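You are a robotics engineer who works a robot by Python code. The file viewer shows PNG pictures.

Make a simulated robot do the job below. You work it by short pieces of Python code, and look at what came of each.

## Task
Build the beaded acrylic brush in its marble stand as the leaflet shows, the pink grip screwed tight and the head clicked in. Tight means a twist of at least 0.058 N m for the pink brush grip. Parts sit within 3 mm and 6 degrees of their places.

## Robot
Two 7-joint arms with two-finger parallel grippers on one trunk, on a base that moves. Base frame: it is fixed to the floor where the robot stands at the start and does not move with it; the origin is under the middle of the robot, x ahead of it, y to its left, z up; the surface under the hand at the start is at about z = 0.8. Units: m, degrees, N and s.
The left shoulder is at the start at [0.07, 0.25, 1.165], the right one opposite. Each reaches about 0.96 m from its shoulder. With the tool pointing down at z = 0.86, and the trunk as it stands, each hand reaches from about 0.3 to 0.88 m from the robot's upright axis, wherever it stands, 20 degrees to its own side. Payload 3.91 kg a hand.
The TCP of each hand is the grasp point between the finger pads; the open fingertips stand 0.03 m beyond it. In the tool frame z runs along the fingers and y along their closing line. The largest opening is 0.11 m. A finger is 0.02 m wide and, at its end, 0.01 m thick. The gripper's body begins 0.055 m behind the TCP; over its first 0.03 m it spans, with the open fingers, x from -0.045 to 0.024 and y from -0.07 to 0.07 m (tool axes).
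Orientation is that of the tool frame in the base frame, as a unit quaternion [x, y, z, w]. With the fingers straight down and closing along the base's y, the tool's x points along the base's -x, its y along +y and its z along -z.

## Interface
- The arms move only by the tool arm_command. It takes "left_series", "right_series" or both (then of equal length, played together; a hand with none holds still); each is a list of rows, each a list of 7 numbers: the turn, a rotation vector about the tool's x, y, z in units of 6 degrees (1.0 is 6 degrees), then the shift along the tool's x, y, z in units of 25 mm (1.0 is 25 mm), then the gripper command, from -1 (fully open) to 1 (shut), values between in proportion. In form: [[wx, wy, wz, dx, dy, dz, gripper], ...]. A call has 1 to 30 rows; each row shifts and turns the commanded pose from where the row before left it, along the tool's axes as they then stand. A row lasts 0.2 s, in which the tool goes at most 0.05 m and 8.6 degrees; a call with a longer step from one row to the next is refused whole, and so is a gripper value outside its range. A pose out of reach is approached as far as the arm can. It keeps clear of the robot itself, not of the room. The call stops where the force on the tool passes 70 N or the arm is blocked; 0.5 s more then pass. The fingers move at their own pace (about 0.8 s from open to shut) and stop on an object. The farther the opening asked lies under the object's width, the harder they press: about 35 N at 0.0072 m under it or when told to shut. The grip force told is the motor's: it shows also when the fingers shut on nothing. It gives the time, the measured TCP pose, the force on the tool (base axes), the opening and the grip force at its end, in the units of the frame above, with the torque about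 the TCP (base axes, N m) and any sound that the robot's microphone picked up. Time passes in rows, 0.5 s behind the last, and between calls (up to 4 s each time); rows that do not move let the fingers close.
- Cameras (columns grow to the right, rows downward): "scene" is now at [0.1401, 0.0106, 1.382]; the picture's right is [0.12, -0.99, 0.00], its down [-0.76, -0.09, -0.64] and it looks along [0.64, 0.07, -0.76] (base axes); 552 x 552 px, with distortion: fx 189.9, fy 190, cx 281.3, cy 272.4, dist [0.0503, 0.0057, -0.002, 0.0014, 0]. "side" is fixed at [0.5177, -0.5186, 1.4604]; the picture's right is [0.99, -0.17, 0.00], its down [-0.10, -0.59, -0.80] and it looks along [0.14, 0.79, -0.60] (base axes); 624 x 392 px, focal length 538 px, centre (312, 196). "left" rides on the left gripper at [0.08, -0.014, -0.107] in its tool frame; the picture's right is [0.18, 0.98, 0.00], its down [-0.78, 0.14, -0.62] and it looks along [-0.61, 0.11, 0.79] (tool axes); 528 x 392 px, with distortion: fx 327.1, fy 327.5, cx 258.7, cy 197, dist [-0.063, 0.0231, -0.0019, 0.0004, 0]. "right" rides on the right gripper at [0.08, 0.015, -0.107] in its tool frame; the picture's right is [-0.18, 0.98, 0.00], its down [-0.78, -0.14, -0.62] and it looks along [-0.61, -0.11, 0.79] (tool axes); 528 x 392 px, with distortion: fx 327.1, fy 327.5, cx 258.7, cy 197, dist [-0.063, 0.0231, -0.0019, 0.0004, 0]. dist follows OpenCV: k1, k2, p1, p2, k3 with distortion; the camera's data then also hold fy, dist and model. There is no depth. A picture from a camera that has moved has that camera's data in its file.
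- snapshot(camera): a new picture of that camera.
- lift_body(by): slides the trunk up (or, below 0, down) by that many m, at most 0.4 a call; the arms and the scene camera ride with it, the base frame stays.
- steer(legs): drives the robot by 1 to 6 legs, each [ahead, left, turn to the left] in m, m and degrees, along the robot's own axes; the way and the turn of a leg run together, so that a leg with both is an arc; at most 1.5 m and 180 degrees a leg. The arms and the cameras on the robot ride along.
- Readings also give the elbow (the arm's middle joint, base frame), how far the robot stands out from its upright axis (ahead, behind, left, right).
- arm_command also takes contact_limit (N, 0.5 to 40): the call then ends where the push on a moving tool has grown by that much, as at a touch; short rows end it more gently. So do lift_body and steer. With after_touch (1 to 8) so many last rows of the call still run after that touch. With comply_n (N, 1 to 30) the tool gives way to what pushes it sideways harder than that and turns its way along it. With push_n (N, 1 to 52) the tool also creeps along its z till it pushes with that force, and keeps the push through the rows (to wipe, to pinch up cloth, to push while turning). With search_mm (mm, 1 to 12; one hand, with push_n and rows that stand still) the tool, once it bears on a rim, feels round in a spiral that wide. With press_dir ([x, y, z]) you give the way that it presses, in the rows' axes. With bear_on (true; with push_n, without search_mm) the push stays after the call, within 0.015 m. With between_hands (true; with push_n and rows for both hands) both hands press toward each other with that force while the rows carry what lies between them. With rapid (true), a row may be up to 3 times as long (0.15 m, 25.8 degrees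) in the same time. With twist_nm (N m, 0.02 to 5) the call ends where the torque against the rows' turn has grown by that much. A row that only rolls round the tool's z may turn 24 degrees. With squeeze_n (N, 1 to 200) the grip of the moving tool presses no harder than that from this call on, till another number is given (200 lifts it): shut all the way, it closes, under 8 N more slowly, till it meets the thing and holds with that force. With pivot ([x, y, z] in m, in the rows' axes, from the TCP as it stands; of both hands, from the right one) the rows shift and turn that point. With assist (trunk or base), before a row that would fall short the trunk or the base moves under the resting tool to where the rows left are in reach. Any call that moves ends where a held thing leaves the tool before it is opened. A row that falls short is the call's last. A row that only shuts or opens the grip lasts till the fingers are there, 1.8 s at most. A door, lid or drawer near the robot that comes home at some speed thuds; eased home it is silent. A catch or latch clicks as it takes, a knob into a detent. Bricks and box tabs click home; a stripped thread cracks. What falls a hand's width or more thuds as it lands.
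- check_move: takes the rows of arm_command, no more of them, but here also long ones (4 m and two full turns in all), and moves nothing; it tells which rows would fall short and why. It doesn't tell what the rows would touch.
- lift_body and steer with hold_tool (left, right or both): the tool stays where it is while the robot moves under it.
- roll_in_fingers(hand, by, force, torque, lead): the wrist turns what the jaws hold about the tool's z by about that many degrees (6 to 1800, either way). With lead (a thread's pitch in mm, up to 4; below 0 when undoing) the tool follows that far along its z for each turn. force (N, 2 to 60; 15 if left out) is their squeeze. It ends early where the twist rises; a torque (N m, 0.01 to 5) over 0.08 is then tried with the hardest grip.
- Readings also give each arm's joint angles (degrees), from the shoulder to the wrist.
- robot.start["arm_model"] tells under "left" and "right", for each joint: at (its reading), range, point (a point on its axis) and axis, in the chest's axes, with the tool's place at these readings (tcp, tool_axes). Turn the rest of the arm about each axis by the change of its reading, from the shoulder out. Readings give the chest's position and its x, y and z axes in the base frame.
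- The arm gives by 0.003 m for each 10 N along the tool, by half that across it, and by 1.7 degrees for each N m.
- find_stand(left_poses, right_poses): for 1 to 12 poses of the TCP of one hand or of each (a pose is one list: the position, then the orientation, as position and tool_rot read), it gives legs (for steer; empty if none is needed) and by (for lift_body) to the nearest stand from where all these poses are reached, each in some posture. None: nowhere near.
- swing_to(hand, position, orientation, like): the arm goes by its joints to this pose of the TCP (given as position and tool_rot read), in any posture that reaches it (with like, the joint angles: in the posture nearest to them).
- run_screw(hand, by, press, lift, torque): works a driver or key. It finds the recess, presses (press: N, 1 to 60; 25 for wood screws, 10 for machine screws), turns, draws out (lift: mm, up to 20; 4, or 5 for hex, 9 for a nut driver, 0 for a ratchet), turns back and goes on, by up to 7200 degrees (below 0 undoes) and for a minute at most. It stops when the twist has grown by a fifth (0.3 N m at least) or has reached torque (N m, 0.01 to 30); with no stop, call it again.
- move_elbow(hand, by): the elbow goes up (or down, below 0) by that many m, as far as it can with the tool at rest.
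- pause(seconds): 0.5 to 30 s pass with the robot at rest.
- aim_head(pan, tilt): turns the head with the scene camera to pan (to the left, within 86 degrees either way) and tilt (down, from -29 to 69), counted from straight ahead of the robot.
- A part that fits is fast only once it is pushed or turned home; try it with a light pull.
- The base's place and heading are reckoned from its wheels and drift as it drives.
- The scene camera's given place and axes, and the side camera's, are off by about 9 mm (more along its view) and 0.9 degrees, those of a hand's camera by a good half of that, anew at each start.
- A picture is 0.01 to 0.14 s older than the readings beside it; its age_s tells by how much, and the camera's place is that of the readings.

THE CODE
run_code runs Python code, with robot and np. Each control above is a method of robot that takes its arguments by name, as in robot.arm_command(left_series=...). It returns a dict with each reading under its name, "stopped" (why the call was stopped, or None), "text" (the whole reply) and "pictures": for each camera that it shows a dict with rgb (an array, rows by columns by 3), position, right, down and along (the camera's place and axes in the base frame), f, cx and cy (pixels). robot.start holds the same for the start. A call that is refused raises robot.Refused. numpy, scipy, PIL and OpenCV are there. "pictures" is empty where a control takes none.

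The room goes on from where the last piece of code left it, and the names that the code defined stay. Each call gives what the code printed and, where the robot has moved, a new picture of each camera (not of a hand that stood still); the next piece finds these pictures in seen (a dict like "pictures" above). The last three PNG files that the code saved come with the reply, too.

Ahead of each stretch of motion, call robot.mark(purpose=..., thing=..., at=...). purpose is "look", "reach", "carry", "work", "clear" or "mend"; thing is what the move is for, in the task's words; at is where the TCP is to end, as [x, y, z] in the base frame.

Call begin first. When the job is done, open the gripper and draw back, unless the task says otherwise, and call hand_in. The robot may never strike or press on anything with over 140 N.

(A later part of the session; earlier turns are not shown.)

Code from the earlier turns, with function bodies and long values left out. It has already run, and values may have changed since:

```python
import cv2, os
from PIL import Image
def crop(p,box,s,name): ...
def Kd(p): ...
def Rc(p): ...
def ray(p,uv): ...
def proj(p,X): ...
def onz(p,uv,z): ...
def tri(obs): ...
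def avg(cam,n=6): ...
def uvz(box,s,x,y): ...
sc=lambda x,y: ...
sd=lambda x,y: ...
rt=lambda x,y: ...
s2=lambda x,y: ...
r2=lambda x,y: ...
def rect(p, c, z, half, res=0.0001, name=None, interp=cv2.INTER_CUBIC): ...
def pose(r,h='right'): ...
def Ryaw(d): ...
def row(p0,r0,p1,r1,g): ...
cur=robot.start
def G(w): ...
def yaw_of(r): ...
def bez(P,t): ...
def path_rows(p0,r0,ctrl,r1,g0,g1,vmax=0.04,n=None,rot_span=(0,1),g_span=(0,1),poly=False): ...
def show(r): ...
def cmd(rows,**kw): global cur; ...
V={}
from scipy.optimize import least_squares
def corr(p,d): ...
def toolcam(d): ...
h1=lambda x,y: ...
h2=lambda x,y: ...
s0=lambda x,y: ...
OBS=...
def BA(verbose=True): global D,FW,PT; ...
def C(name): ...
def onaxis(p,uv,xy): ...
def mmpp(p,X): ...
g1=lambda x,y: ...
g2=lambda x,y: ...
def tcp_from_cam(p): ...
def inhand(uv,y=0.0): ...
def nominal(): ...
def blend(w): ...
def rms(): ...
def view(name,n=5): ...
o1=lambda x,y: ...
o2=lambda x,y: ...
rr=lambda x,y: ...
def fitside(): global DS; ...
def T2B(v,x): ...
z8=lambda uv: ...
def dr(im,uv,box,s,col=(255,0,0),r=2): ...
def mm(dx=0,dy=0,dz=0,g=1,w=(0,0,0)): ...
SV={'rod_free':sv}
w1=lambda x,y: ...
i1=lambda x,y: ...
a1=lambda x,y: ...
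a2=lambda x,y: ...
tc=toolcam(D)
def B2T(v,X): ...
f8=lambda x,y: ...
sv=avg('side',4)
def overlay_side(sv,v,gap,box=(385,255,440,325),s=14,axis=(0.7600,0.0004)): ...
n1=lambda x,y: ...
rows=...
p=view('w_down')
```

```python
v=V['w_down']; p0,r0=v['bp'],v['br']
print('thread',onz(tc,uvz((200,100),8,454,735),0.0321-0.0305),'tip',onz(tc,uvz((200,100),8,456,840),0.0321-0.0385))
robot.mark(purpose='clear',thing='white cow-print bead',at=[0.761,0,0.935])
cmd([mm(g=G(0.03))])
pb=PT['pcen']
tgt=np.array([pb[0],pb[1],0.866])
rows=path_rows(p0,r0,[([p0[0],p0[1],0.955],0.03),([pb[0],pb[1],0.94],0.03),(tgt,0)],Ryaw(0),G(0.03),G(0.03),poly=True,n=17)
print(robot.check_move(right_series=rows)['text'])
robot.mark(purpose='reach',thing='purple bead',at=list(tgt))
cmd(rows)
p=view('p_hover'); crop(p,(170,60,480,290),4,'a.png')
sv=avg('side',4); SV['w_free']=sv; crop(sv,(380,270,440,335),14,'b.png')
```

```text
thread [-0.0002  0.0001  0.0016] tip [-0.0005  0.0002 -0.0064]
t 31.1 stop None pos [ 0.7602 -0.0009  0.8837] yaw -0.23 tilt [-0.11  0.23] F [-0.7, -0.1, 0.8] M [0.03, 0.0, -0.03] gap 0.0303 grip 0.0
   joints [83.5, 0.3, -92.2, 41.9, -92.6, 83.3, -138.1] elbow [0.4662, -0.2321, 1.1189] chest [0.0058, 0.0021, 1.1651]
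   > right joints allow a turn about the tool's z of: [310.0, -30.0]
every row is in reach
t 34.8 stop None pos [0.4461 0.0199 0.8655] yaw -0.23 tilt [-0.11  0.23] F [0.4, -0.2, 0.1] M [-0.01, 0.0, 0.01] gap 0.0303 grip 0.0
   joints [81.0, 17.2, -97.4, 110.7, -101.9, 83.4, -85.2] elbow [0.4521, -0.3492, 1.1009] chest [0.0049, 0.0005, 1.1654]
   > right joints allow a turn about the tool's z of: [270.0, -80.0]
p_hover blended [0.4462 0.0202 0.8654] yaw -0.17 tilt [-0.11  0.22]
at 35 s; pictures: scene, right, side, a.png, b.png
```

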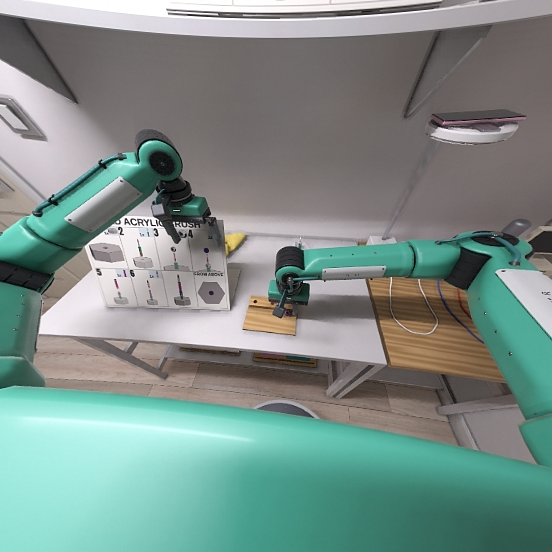

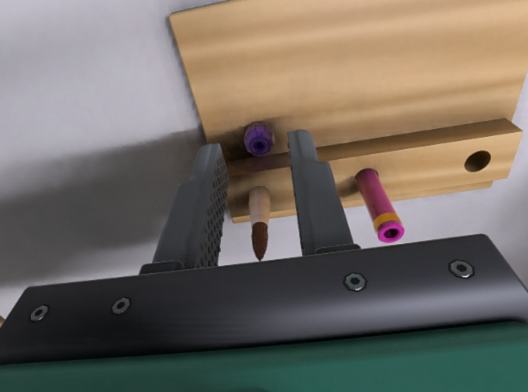

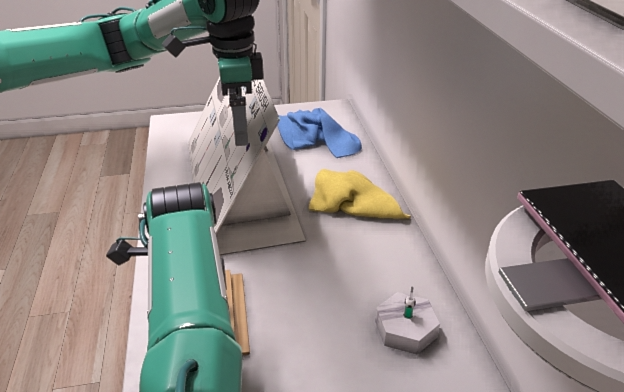

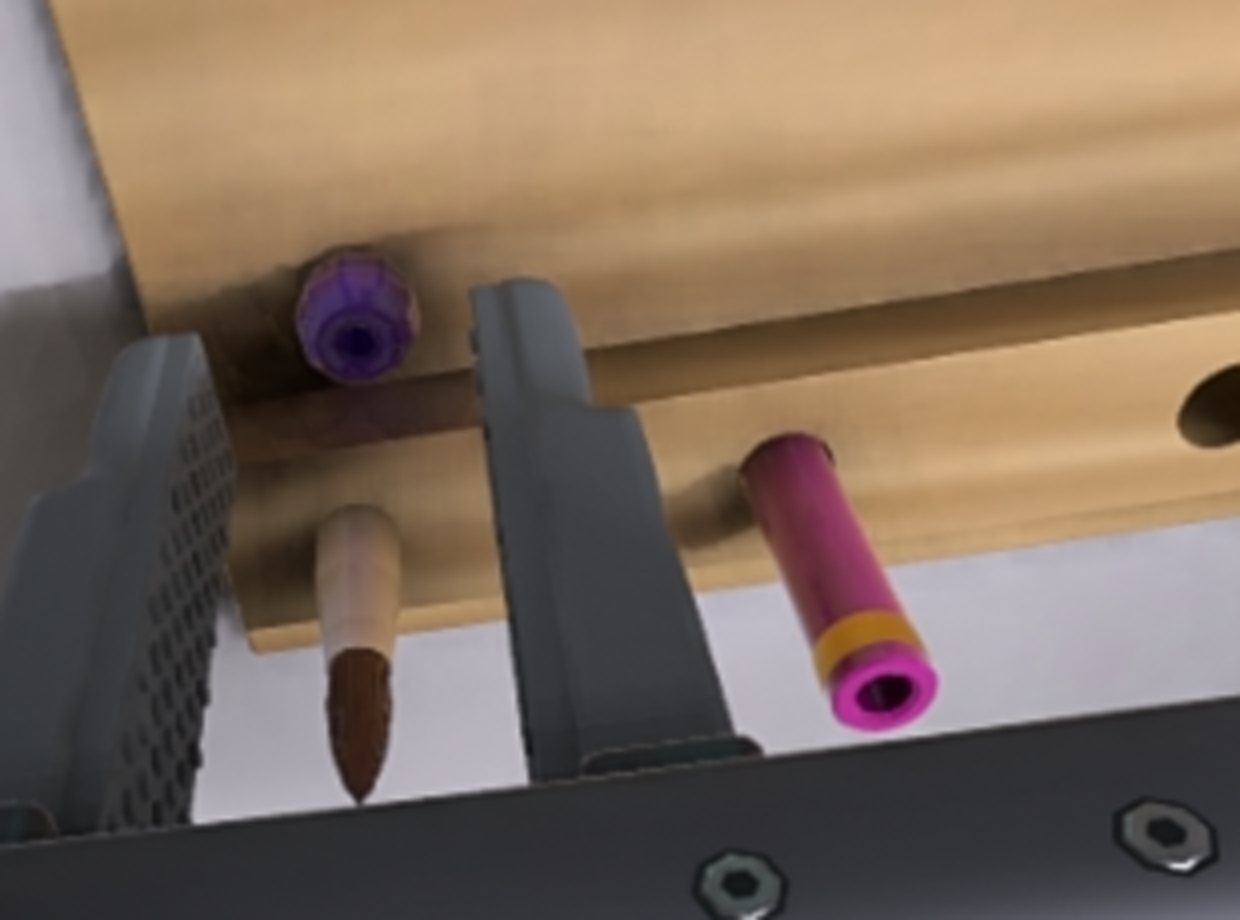

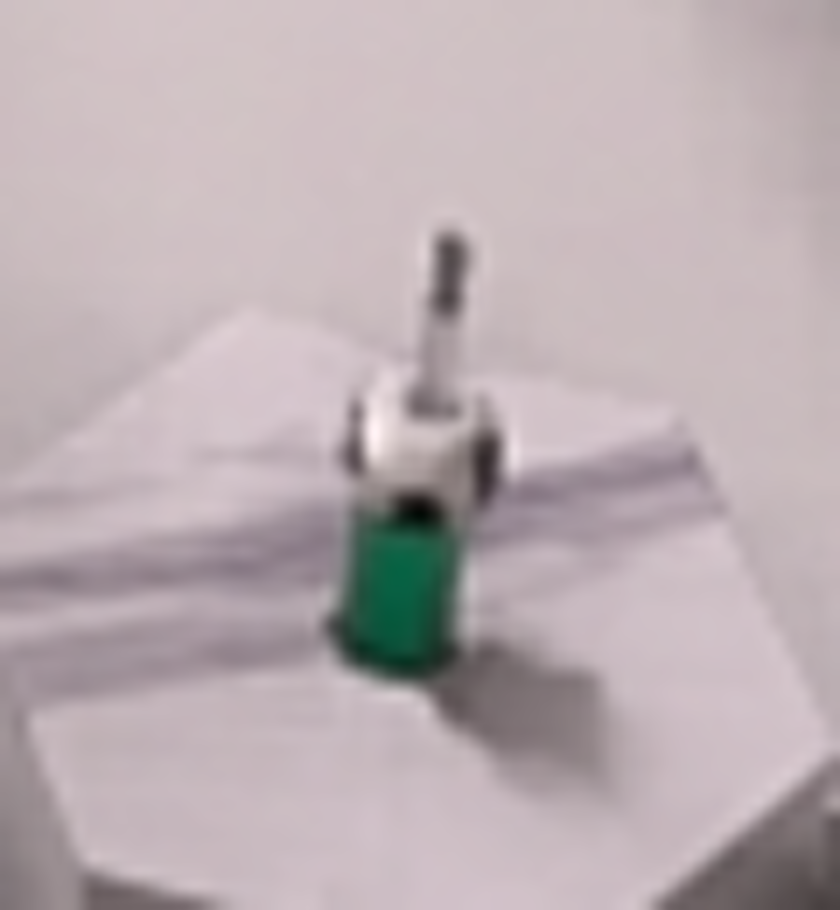

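```python
q1=lambda x,y:uvz((170,60),4,x,y)
OBS['phole'].append(('p_hover',q1(357,342))); OBS['pcen'].append(('p_hover',q1(357,317)))
OBS['pinktop'].append(('p_hover',q1(885,691))); OBS['htip'].append(('p_hover',q1(360,803))); OBS['c1'].append(('p_hover',q1(253,655)))
BA(); tc=toolcam(D); v=V['p_hover']
for n in ('phole','pcen'):
    X=onz(C('p_hover'),OBS[n][-1][1],PT[n][2]); print(X,B2T(v,X))
print(cur['text'])
crop(V['p_hover'],(235,110,285,165),18,'a.png')
```

```text
D mm [ 1.3327 -2.0271  3.0825] deg [-0.4442 -0.1762 -0.0277] sd [0.2278 0.517  0.7547] [0.0984 0.0764 0.0669] finger [0.0095 0.0298 0.0009]
rms 0.7231371451509132 fing res [ 1.  -0.5 -0.2 -0.4 -0.8  0.4  0.7 -0.6  1.1 -0.2 -0.1  2.5 -0.5 -0.2
 -1.3 -0.4  0.2  0.1 -0.4  0.4 -0.2  0.2]
whole [0.4507 0.1093 0.8203] [0.32 0.26 0.93] [[-0.1, 0.2], [-0.1, -0.0], [-0.1, -0.0], [0.3, -0.7]]
phole [0.4498 0.021  0.8203] [0.34 0.28 0.88] [[-0.0, 0.4], [0.0, -0.5], [-0.1, -0.2], [-0.2, 0.2], [0.4, 0.2]]
pcen [0.4496 0.0211 0.8143] [0.34 0.29 0.89] [[-0.5, 0.3], [-0.1, -0.7], [-0.3, 0.0], [0.0, -0.3], [0.5, 0.7]]
htip [0.4791 0.0158 0.8725] [0.36 0.26 0.86] [[-0.0, 0.2], [-0.4, -0.7], [0.2, -0.3], [0.3, 1.0]]
gtop [0.4792 0.136  0.8528] [0.38 0.3  1.01] [[-0.1, 0.2], [-0.3, -0.3]]
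bar3 [0.4643 0.156  0.8222] [0.34 0.24 0.97] [[-0.5, 0.1], [-0.7, -0.3], [0.3, -0.4], [0.3, -0.1]]
bar2 [ 0.4645 -0.0039  0.8229] [0.38 0.45 0.93] [[0.3, 0.8], [-0.0, -0.6], [0.1, 0.1], [-0.4, -0.7]]
bar1 [ 0.4941 -0.004   0.823 ] [0.42 0.47 0.95] [[0.0, 0.9], [-0.1, -0.4], [-0.4, -0.3]]
c1 [ 0.5141 -0.0087  0.8061] [0.45 0.4  0.95] [[-0.5, 0.7], [-0.4, -0.8], [-0.1, 0.0], [0.6, 0.5]]
c2 [0.5137 0.1608 0.8058] [0.45 0.26 1.03] [[-0.3, 0.5], [-0.7, -0.2], [0.2, -0.2], [0.4, -0.4]]
pinktop [0.4789 0.0758 0.8661] [0.32 0.24 0.85] [[-0.2, 0.4], [-0.1, -0.5], [0.5, 0.9]]
wcen [0.4508 0.1092 0.8139] [0.32 0.26 0.94] [[-0.0, -0.4], [-0.2, -0.5], [-0.1, 0.3], [-0.1, 0.0]]
bar4 [0.4938 0.156  0.8229] [1.36 0.66 3.03] [[-0.9, -0.1], [0.5, -0.4]]
sa [ 0.7176 -0.0262  0.8309] [0.29 0.41 1.18] [[0.1, 0.4], [0.1, 0.1], [0.9, 0.0], [0.5, 1.2], [-1.7, -2.9]]
sb [0.7171 0.0234 0.8315] [0.37 0.34 1.51] [[0.5, 0.6], [0.5, -0.7], [-2.7, -1.1]]
sd [0.7588 0.049  0.8313] [0.59 0.24 1.57] [[0.2, 0.0], [0.2, 0.6], [0.3, -0.3], [0.4, 1.1], [-1.2, -1.5]]
sc [ 0.7611 -0.05    0.8314] [0.42 0.56 1.25] [[0.4, -0.1], [-0.1, 0.4], [0.5, -0.4], [0.6, 1.0], [-1.5, -1.4]]
hole [ 0.7593 -0.      0.8311] [0.59 0.45 1.61] [[0.3, 0.0], [0.2, 0.2]]
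se [0.802  0.0251 0.8318] [0.95 0.33 1.69] [[0.4, 0.2], [0.2, 0.1], [0.2, 0.6], [-1.1, -1.1]]
tool cam [ 0.0795  0.016  -0.1043]
[0.4496 0.0208 0.8203] [-0.0034  0.0005  0.0451]
[0.4492 0.0209 0.8143] [-0.003   0.0005  0.0511]
clock: 34.8
left_position: [0.5336, 0.2943, 1.0526]
left_tool_rot: [0.0, 1.0, 0.0, -0.001]
left_wrist_force: [-0.7, -0.3, 0.1]
left_moment: [0.0, -0.01, -0.01]
left_finger_gap: 0.1101
left_grip_force: 0.1
left_joint angles: [70.1, 51.7, -51.5, 111.3, 86.1, -115.2, 54.6]
left_elbow: [0.3183, 0.5555, 1.0897]
right_position: [0.4461, 0.0199, 0.8655]
right_tool_rot: [0.002, 1.0, 0.002, -0.001]
right_wrist_force: [0.4, -0.2, 0.1]
right_moment: [-0.01, 0.0, 0.01]
right_finger_gap: 0.0303
right_grip_force: 0.0
right_joint angles: [81.0, 17.2, -97.4, 110.7, -101.9, 83.4, -85.2]
right_elbow: [0.4521, -0.3492, 1.1009]
right joints allow a turn about the tool's z of: [270.0, -80.0]
trunk travel left (down, up): [-0.601, 0.339]
robot x, y, heading: [-0.0008, -0.0038, -0.1]
stands out: [0.591, 0.29, 0.641, 0.412]
chest position: [0.0049, 0.0005, 1.1654]
chest axes: [[1.0, 0.0, -0.0039], [0.0, 1.0, -0.0011], [0.0039, 0.0011, 1.0]]
head pan, tilt: [6.7, 49.7]
at 35 s; pictures: a.png
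```

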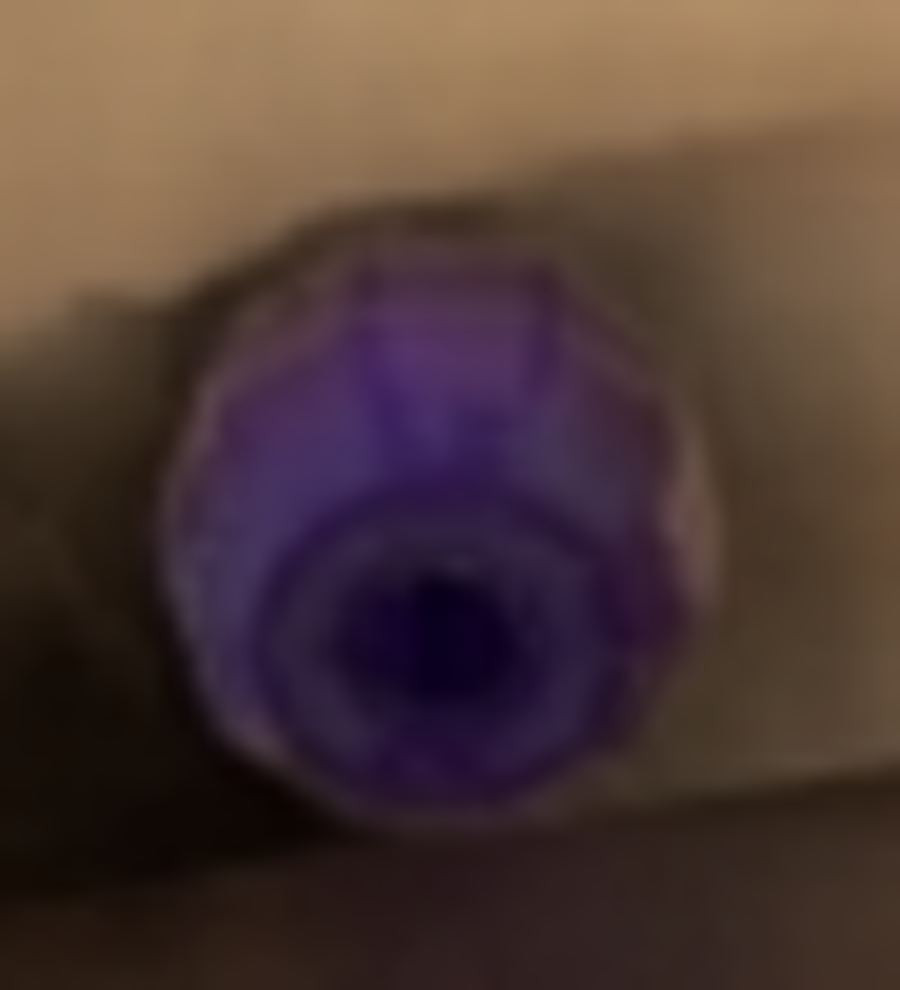

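```python
robot.mark(purpose='reach',thing='purple bead',at=[0.4494,0.0209,0.8384])
cmd([mm(-1.5,0.3,4,G(0.03)),mm(-1.5,0.2,9,G(0.028)),mm(0,0,9,G(0.026)),mm(0,0,5,G(0.025)),mm(g=G(0.025)),mm(g=1)],squeeze_n=15)
p=view('p_grip'); crop(p,(190,100,320,220),8,'a.png')
```

```text
t 37.1 stop None pos [0.4504 0.0222 0.8389] yaw -0.00 tilt [0. 0.] F [0.1, -0.1, 0.3] M [-0.01, -0.03, 0.01] gap 0.0153 grip 14.0
   joints [79.0, 16.6, -99.3, 108.5, -104.3, 81.7, -86.3] elbow [0.4509, -0.346, 1.0879] chest [0.0049, 0.0006, 1.1654]
   > right joints allow a turn about the tool's z of: [270.0, -80.0]
p_grip blended [0.4507 0.0221 0.8383] yaw 0.04 tilt [-0.03 -0.  ]
at 37 s; pictures: scene, right, side, a.png
```

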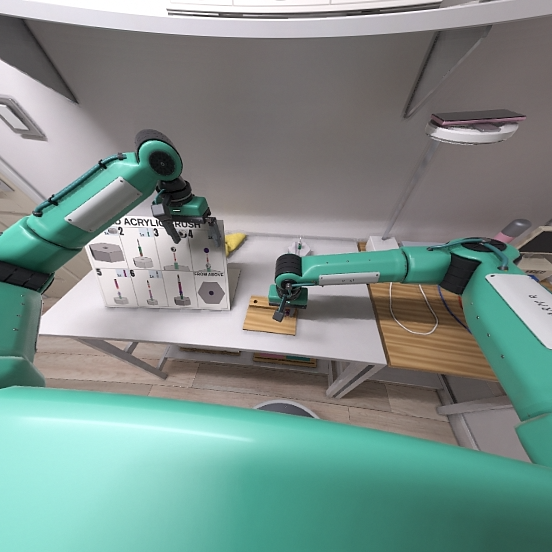

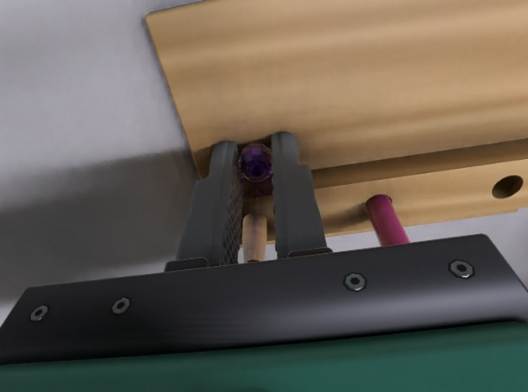

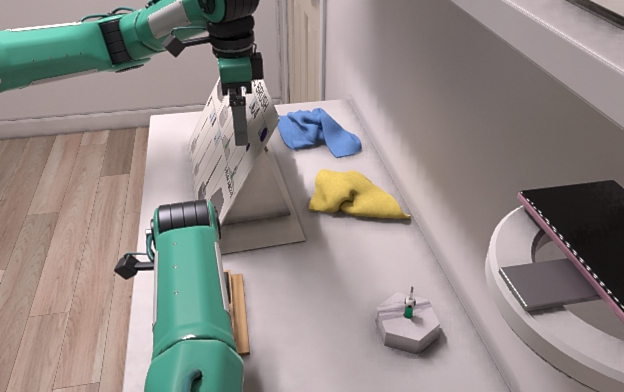

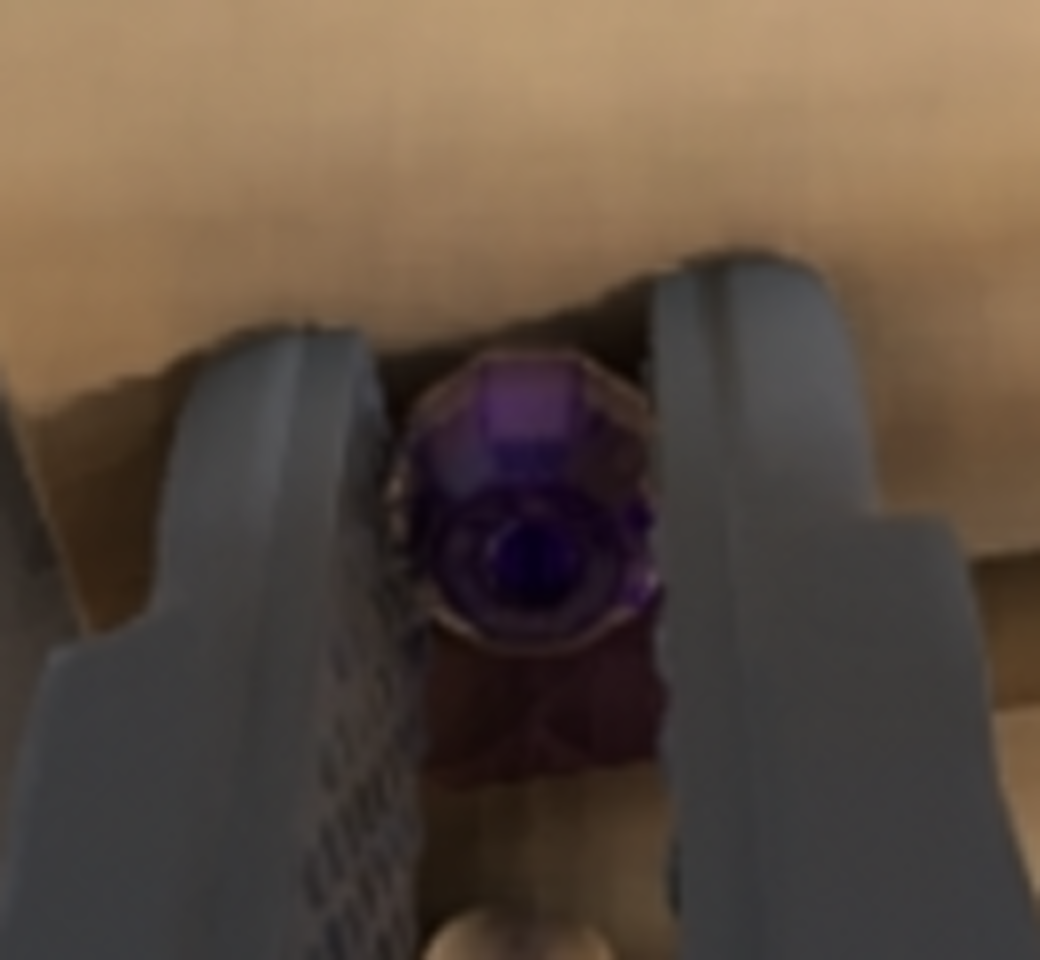

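```python
v=V['p_grip']; p0,r0=v['bp'],v['br']
tgt=np.array([0.7603,0.0,0.930])
rows=path_rows(p0,r0,[([p0[0],p0[1],0.955],0.045),([tgt[0],tgt[1],0.955],0.03),(tgt,0)],Ryaw(0),1,1,poly=True,n=17)
print(robot.check_move(right_series=rows)['text'])
robot.mark(purpose='carry',thing='purple bead',at=list(tgt))
cmd(rows)
p=view('p_over'); crop(p,(200,70,310,200),8,'a.png'); crop(p,(160,0,350,170),6,'c.png')
sv=avg('side',4); SV['p_over']=sv
Image.fromarray(overlay_side(sv,p,0.0152)).save('b.png')
```

```text
every row is in reach
t 41.0 stop None pos [0.7611 0.0015 0.9304] yaw -0.00 tilt [0. 0.] F [0.6, -1.1, -0.1] M [-0.03, 0.0, 0.01] gap 0.0153 grip 13.7
   joints [86.7, 0.9, -90.3, 43.3, -92.1, 87.1, -137.6] elbow [0.4696, -0.2333, 1.1419] chest [0.0062, 0.002, 1.1654]
   > right joints allow a turn about the tool's z of: [310.0, -30.0]
p_over blended [0.7612 0.0009 0.9308] yaw -0.00 tilt [-0.    0.03]
at 41 s; pictures: scene, right, side, a.png, c.png, b.png
```

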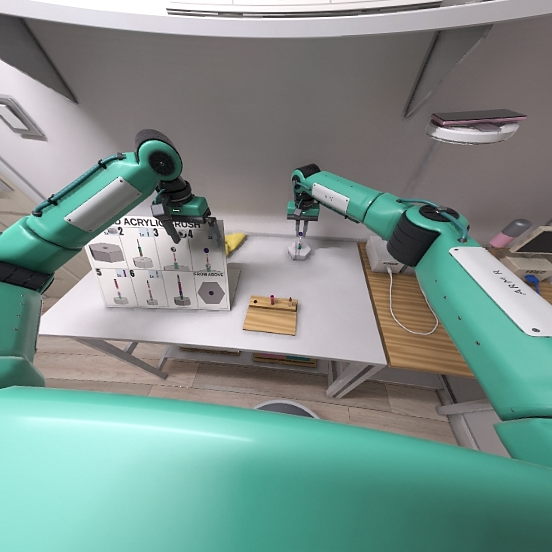

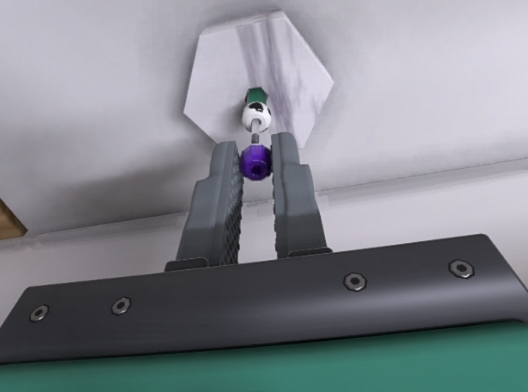

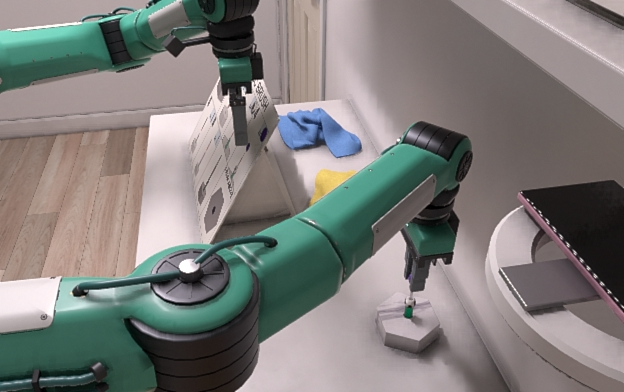

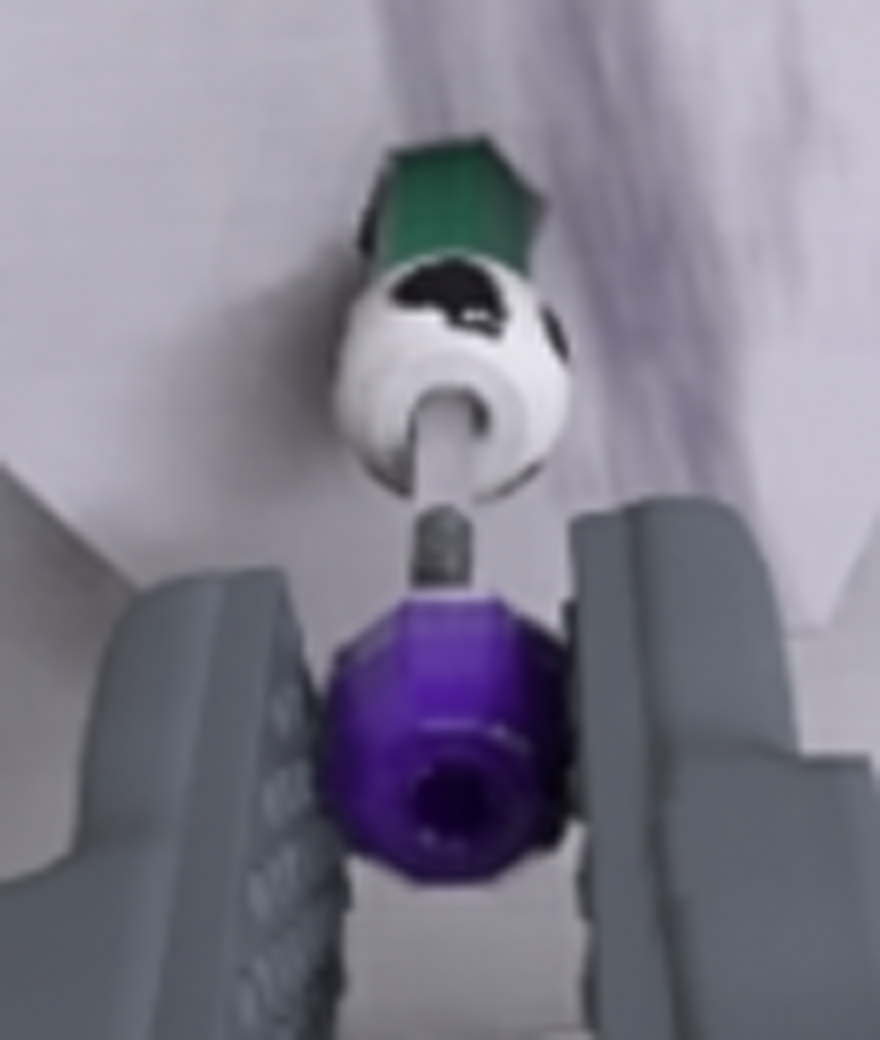

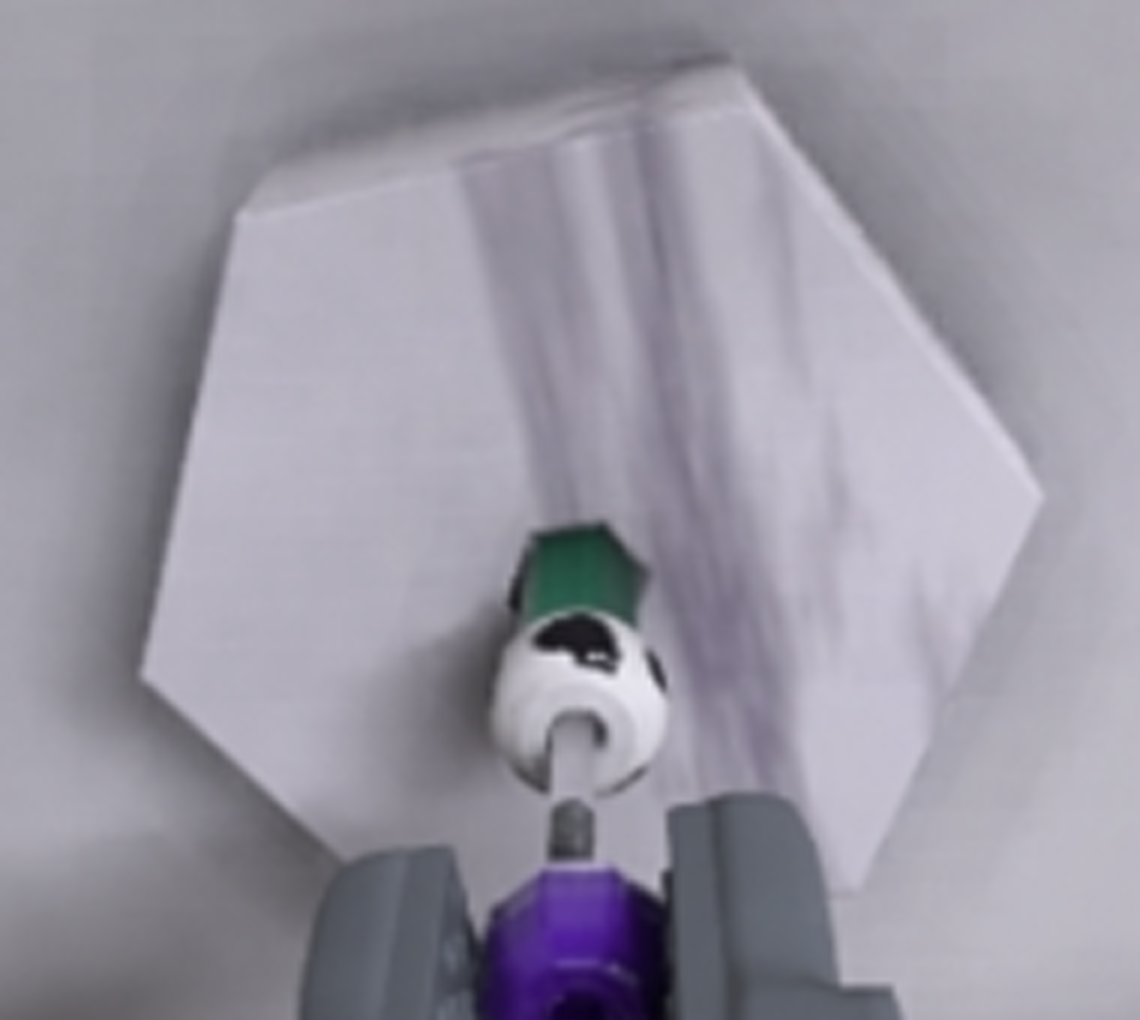

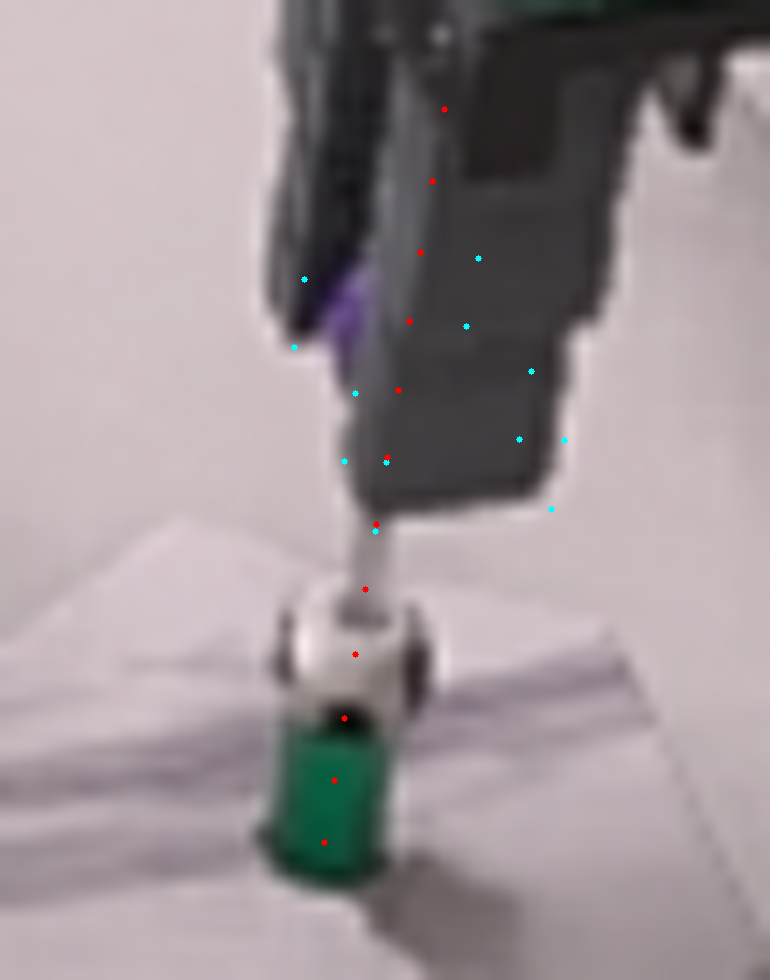

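```python
zt=p['bp'][2]-0.852   # handle top in tool z
for dz in (-0.0007,0,0.0007):
    print(dz,'thread',onz(tc,n1(442,529),zt-0.0305+dz),'whitehole',onz(tc,n1(451,420),zt-0.0137+dz),'hole',onz(tc,n1(452,225),zt+0.0215+dz))
print('ref near: thread',onz(tc,n1(444,577),0.043),'hole',onz(tc,n1(447,258),0.095))
print('bead',onz(tc,n1(452,799),0.018),onz(tc,n1(450,741),0.0244),'white was',onz(tc,n1(452,797),0.018))
# stand pose in the tool frame from its corners
def standfit(uvs,angs):
    def res(x):
        an=np.radians(angs)+x[3]
        Pn=np.c_[x[0]-0.0492*np.cos(an),x[1]+0.0492*np.sin(an),np.full(len(an),x[2])]
        return (proj(tc,Pn)-uvs).ravel()
    s=least_squares(res,[0,0,0.1,0],x_scale=1e-3); return s.x,np.abs(s.fun).max()
print('over',standfit(np.array([a2(274,209),a2(772,93),a2(1048,471),a2(868,855),a2(177,649)]),[210,150,90,30,270]),V['w_over']['bp'])
print('now',standfit(np.array([a2(238,217),a2(753,103),a2(1045,496),a2(859,889),a2(140,676)]),[210,150,90,30,270]),p['bp'])
```

```text
-0.0007 thread [ 0.001  -0.0009  0.0476] whitehole [ 0.0005 -0.0005  0.0644] hole [ 0.0008 -0.0007  0.0996]
0 thread [ 0.0006 -0.0009  0.0483] whitehole [ 0.0002 -0.0006  0.0651] hole [ 0.0005 -0.0008  0.1003]
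0.0007 thread [ 0.0003 -0.001   0.049 ] whitehole [-0.0001 -0.0006  0.0658] hole [ 0.0002 -0.0009  0.101 ]
ref near: thread [ 0.     -0.0008  0.043 ] hole [-0.     -0.0012  0.095 ]
bead [-0.0003 -0.0002  0.018 ] [-0.0005 -0.0004  0.0244] white was [-0.0002 -0.0001  0.018 ]
over (array([0.0003, 0.0018, 0.1073, 0.0232]), np.float64(1.2895771229070192)) [ 0.7611 -0.0021  0.9399]
now (array([ 0.0016, -0.0003,  0.0977,  0.0199]), np.float64(0.731033998308817)) [0.7612 0.0009 0.9308]
at 41 s; pictures: none, as the robot has not moved
```

```python
robot.mark(purpose='carry',thing='purple bead',at=[0.7603,0.0003,0.8975])
rows=[mm(0.8,-0.5,2),mm(0,0,3),mm(0,0,2),mm(0,0,2),mm(0,0,2),mm(0,0,3)]+[mm(0,0,5)]*3+[mm(0,0,2),mm(0,0,2),mm(0,0,1.5),mm(0,0,1.5),mm(0,0,1)]
cmd(rows,contact_limit=3)
p=view('p_down'); crop(p,(200,90,310,230),8,'a.png')
```

```text
t 44.2 stop stopped in row 14 (right hand): the force on the tool changed by as much as was asked; the commanded pose now lies on the row's line, as far along as the tool got pos [ 0.7587 -0.0007  0.8977] yaw -0.00 tilt [0. 0.] F [-0.5, 0.5, -0.3] M [0.01, -0.04, 0.0] gap 0.0153 grip 13.9
   joints [84.3, 0.7, -91.3, 42.8, -93.0, 84.7, -137.8] elbow [0.4667, -0.2351, 1.1246] chest [0.0061, 0.002, 1.1654]
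   > right joints allow a turn about the tool's z of: [310.0, -30.0]
   > stopped in row 14 (right hand): the force on the tool changed by as much as was asked; the commanded pose now lies on the row's line, as far along as the tool got
p_down blended [ 0.7589 -0.0003  0.8976] yaw 0.03 tilt [-0.02  0.03]
at 44 s; pictures: scene, right, side, a.png
```

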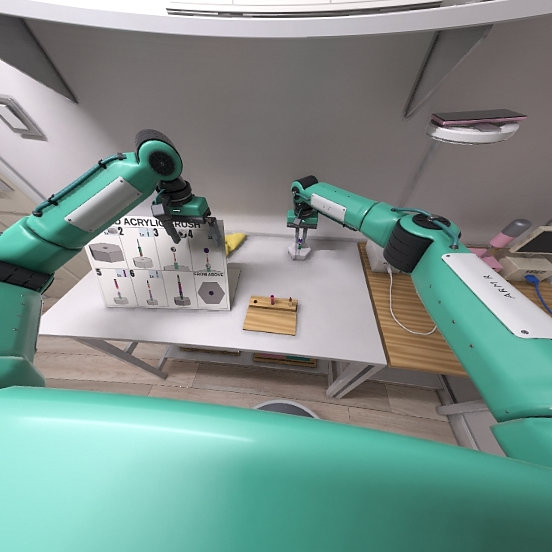

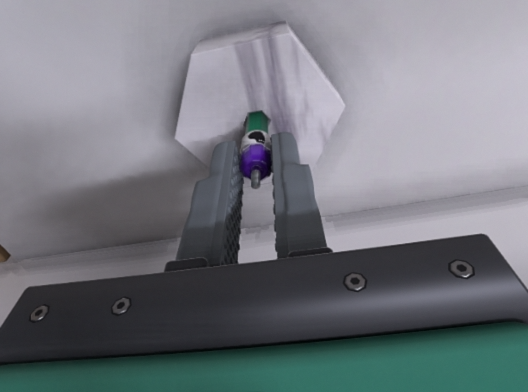

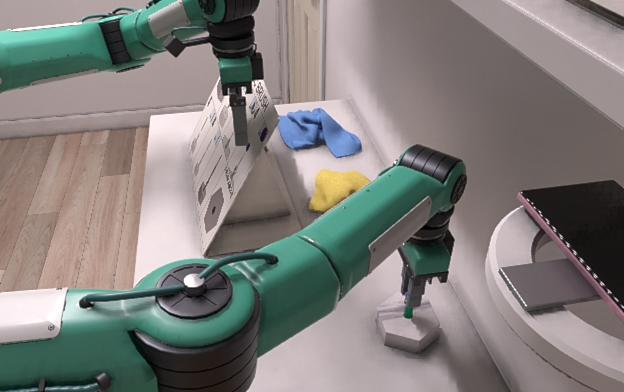

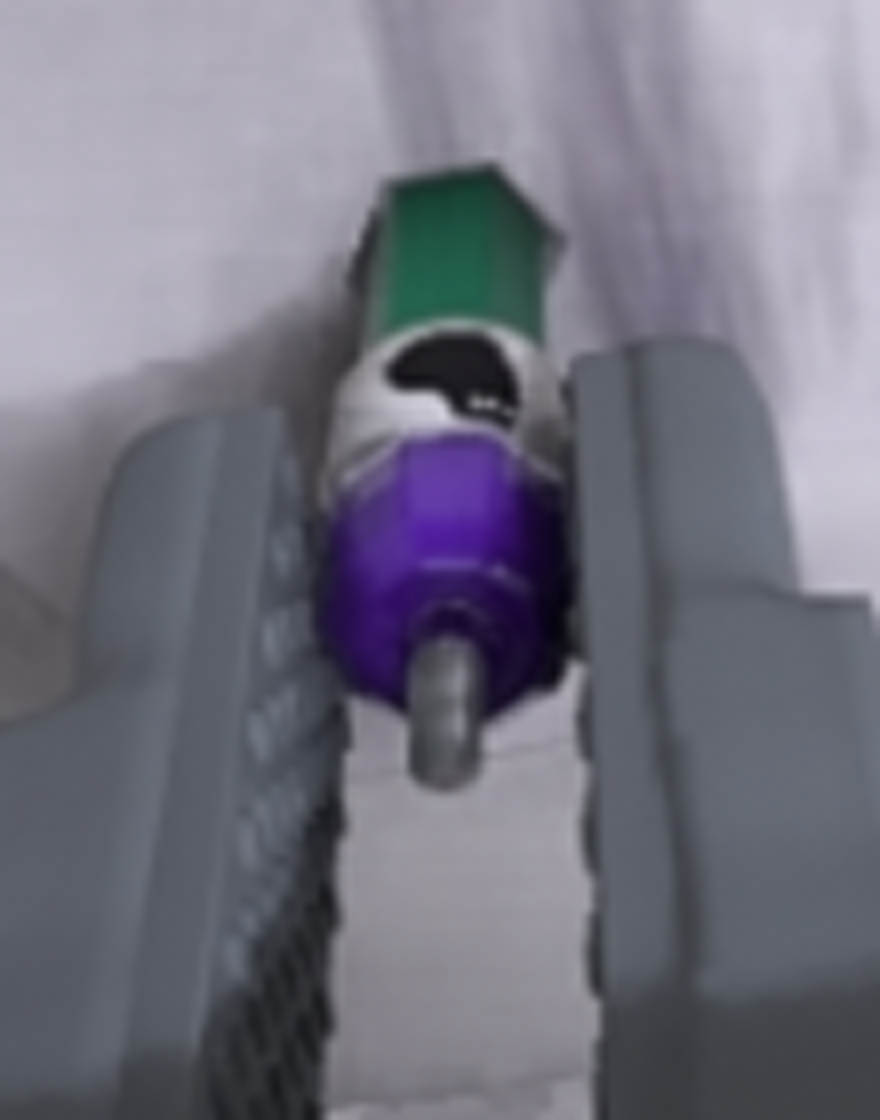

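```python
v=V['p_down']; p0,r0=v['bp'],v['br']
cs=corr(sv,DS)
print('wall foot',[onz(cs,u,0.801) for u in [(490,378),(440,274),(400,196)]])
robot.mark(purpose='clear',thing='purple bead',at=[0.759,0,0.94])
cmd([mm(g=G(0.03))])
pk=PT['pinktop']
tgt=np.array([pk[0]+0.0005,pk[1],0.905])
rows=path_rows(p0,r0,[([p0[0],p0[1],0.955],0.03),([tgt[0],tgt[1],0.945],0.035),(tgt,0)],Ryaw(0),G(0.03),G(0.028),poly=True,n=15)
print(robot.check_move(right_series=rows)['text'])
robot.mark(purpose='reach',thing='pink brush grip',at=list(tgt))
cmd(rows)
p=view('k_hover'); crop(p,(200,80,310,200),9,'a.png')
sv=avg('side',4); SV['p_free']=sv; crop(sv,(380,270,440,335),14,'b.png')
```

```text
wall foot [array([ 0.852 , -0.1078,  0.801 ]), array([0.8572, 0.1062, 0.801 ]), array([0.8576, 0.3415, 0.801 ])]
t 44.7 stop None pos [ 0.7591 -0.0009  0.8974] yaw 0.00 tilt [-0.11 -0.11] F [0.1, -0.2, -0.1] M [-0.01, 0.0, 0.06] gap 0.0302 grip 0.1
   joints [84.3, 0.6, -91.3, 42.5, -93.0, 84.7, -138.0] elbow [0.4679, -0.2339, 1.1272] chest [0.0062, 0.002, 1.1654]
   > right joints allow a turn about the tool's z of: [310.0, -30.0]
every row is in reach
t 48.1 stop None pos [0.4786 0.0734 0.9061] yaw 0.11 tilt [-0.11 -0.34] F [0.2, 0.2, -0.8] M [0.0, 0.0, 0.03] gap 0.0289 grip 0.0
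   joints [84.2, 9.4, -93.8, 100.8, -96.7, 86.6, -88.4] elbow [0.4664, -0.2954, 1.1251] chest [0.005, 0.0021, 1.1658]
   > right joints allow a turn about the tool's z of: [270.0, -80.0]
k_hover blended [0.4785 0.0737 0.9064] yaw 0.12 tilt [-0.12 -0.3 ]
at 48 s; pictures: scene, right, side, a.png, b.png
```

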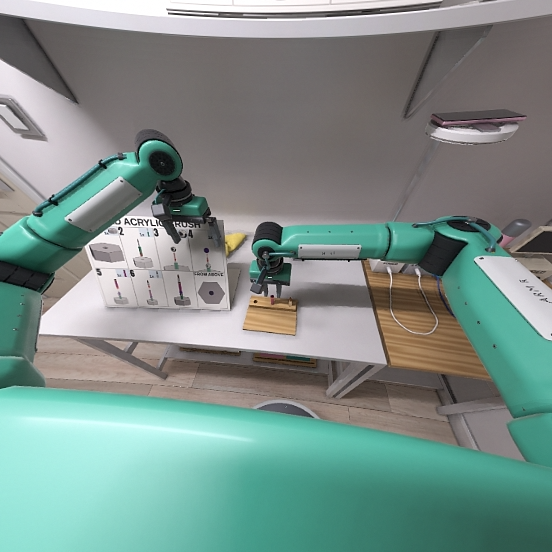

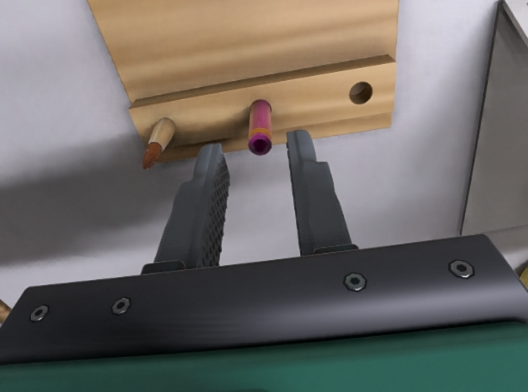

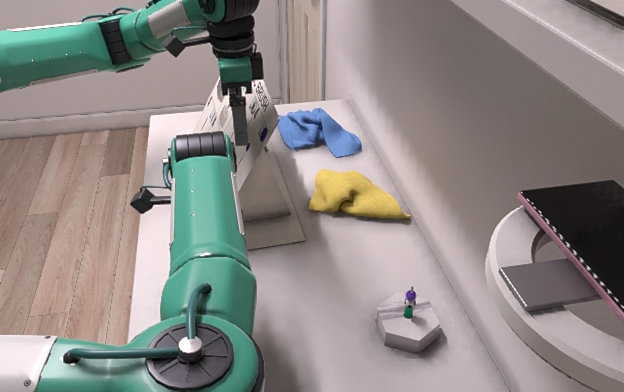

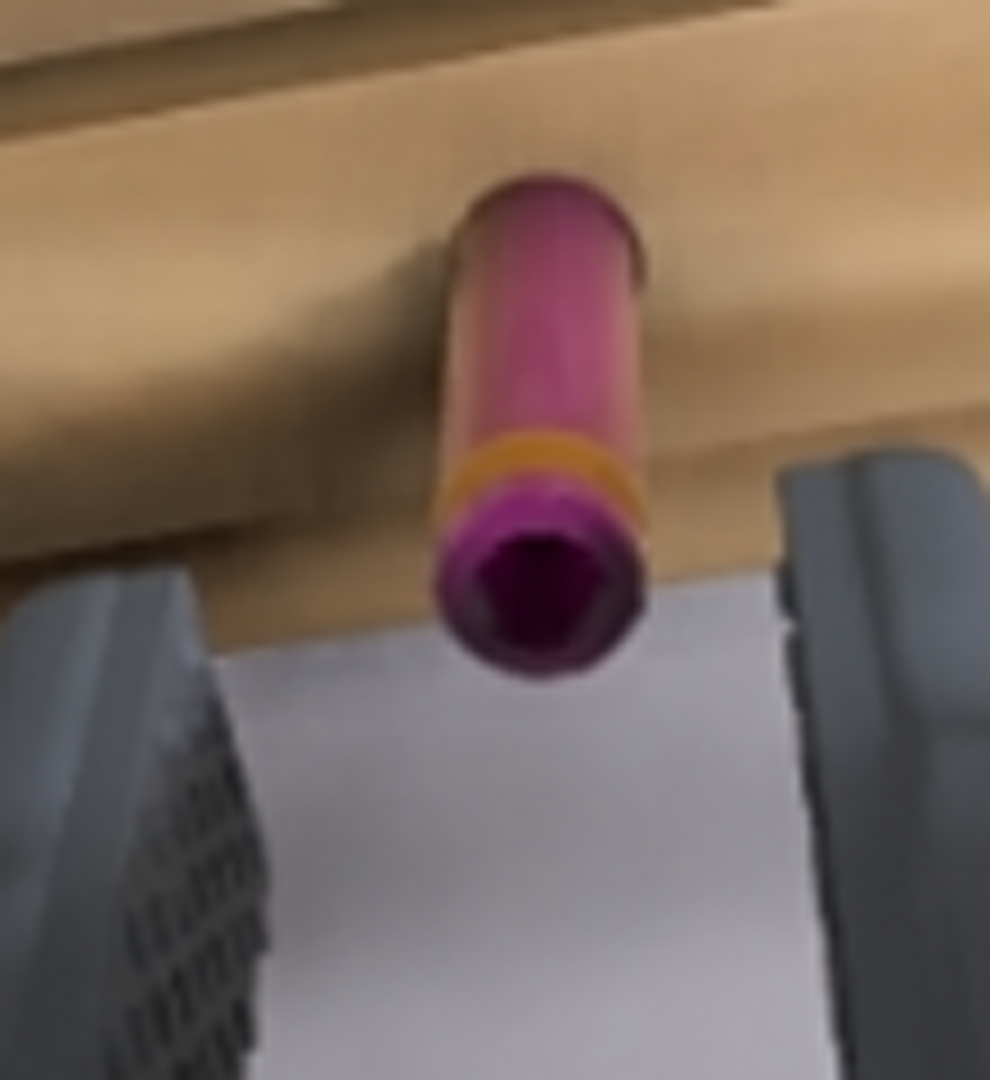

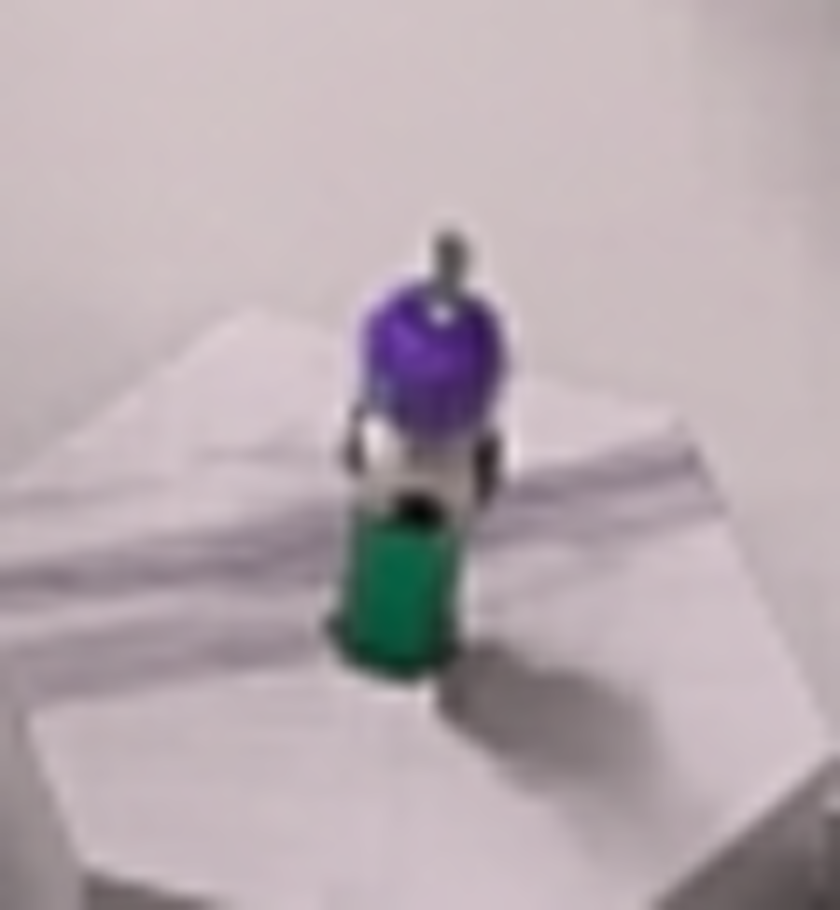

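```python
k1=lambda x,y:uvz((200,80),9,x,y)
v=V['k_hover']
zt=v['bp'][2]-0.866
for dz in (-0.0007,0,0.0007): print(dz,onz(tc,k1(541,588),zt+dz),onz(tc,k1(546,265),zt+0.0433+dz))
print('dia',mmpp(C('k_hover'),PT['pinktop'])*207/9,'socket',mmpp(C('k_hover'),PT['pinktop'])*120/9)
off=onz(tc,k1(541,588),zt)
p0,r0=v['bp'],v['br']
X=T2B(v,off); tgt=np.array([X[0],X[1],0.868]); print(tgt)
rows=path_rows(p0,r0,[[tgt[0],tgt[1],0.895],tgt],Ryaw(0),G(0.028),G(0.019),n=5)
robot.mark(purpose='reach',thing='pink brush grip',at=list(tgt))
cmd(rows)
p=view('k_low'); crop(p,(200,110,310,250),8,'a.png')
```

```text
-0.0007 [-0.0004  0.0015  0.0397] [-0.0002  0.0018  0.083 ]
0 [-0.0008  0.0014  0.0404] [-0.0005  0.0017  0.0837]
0.0007 [-0.0012  0.0013  0.0411] [-0.0008  0.0017  0.0844]
dia 11.51080256121076 socket 6.672929020991743
[0.4792 0.0748 0.868 ]
t 49.5 stop None pos [0.4801 0.0782 0.8677] yaw 0.00 tilt [0.11 0.11] F [-0.2, 0.0, -0.7] M [-0.01, -0.01, 0.01] gap 0.0195 grip 0.0
   joints [81.2, 9.0, -96.4, 99.1, -100.2, 83.7, -88.9] elbow [0.4632, -0.2936, 1.1007] chest [0.0049, 0.0022, 1.1658]
   > right joints allow a turn about the tool's z of: [270.0, -80.0]
k_low blended [0.4799 0.0779 0.8677] yaw 0.04 tilt [0.15 0.11]
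at 49 s; pictures: scene, right, side, a.png
```

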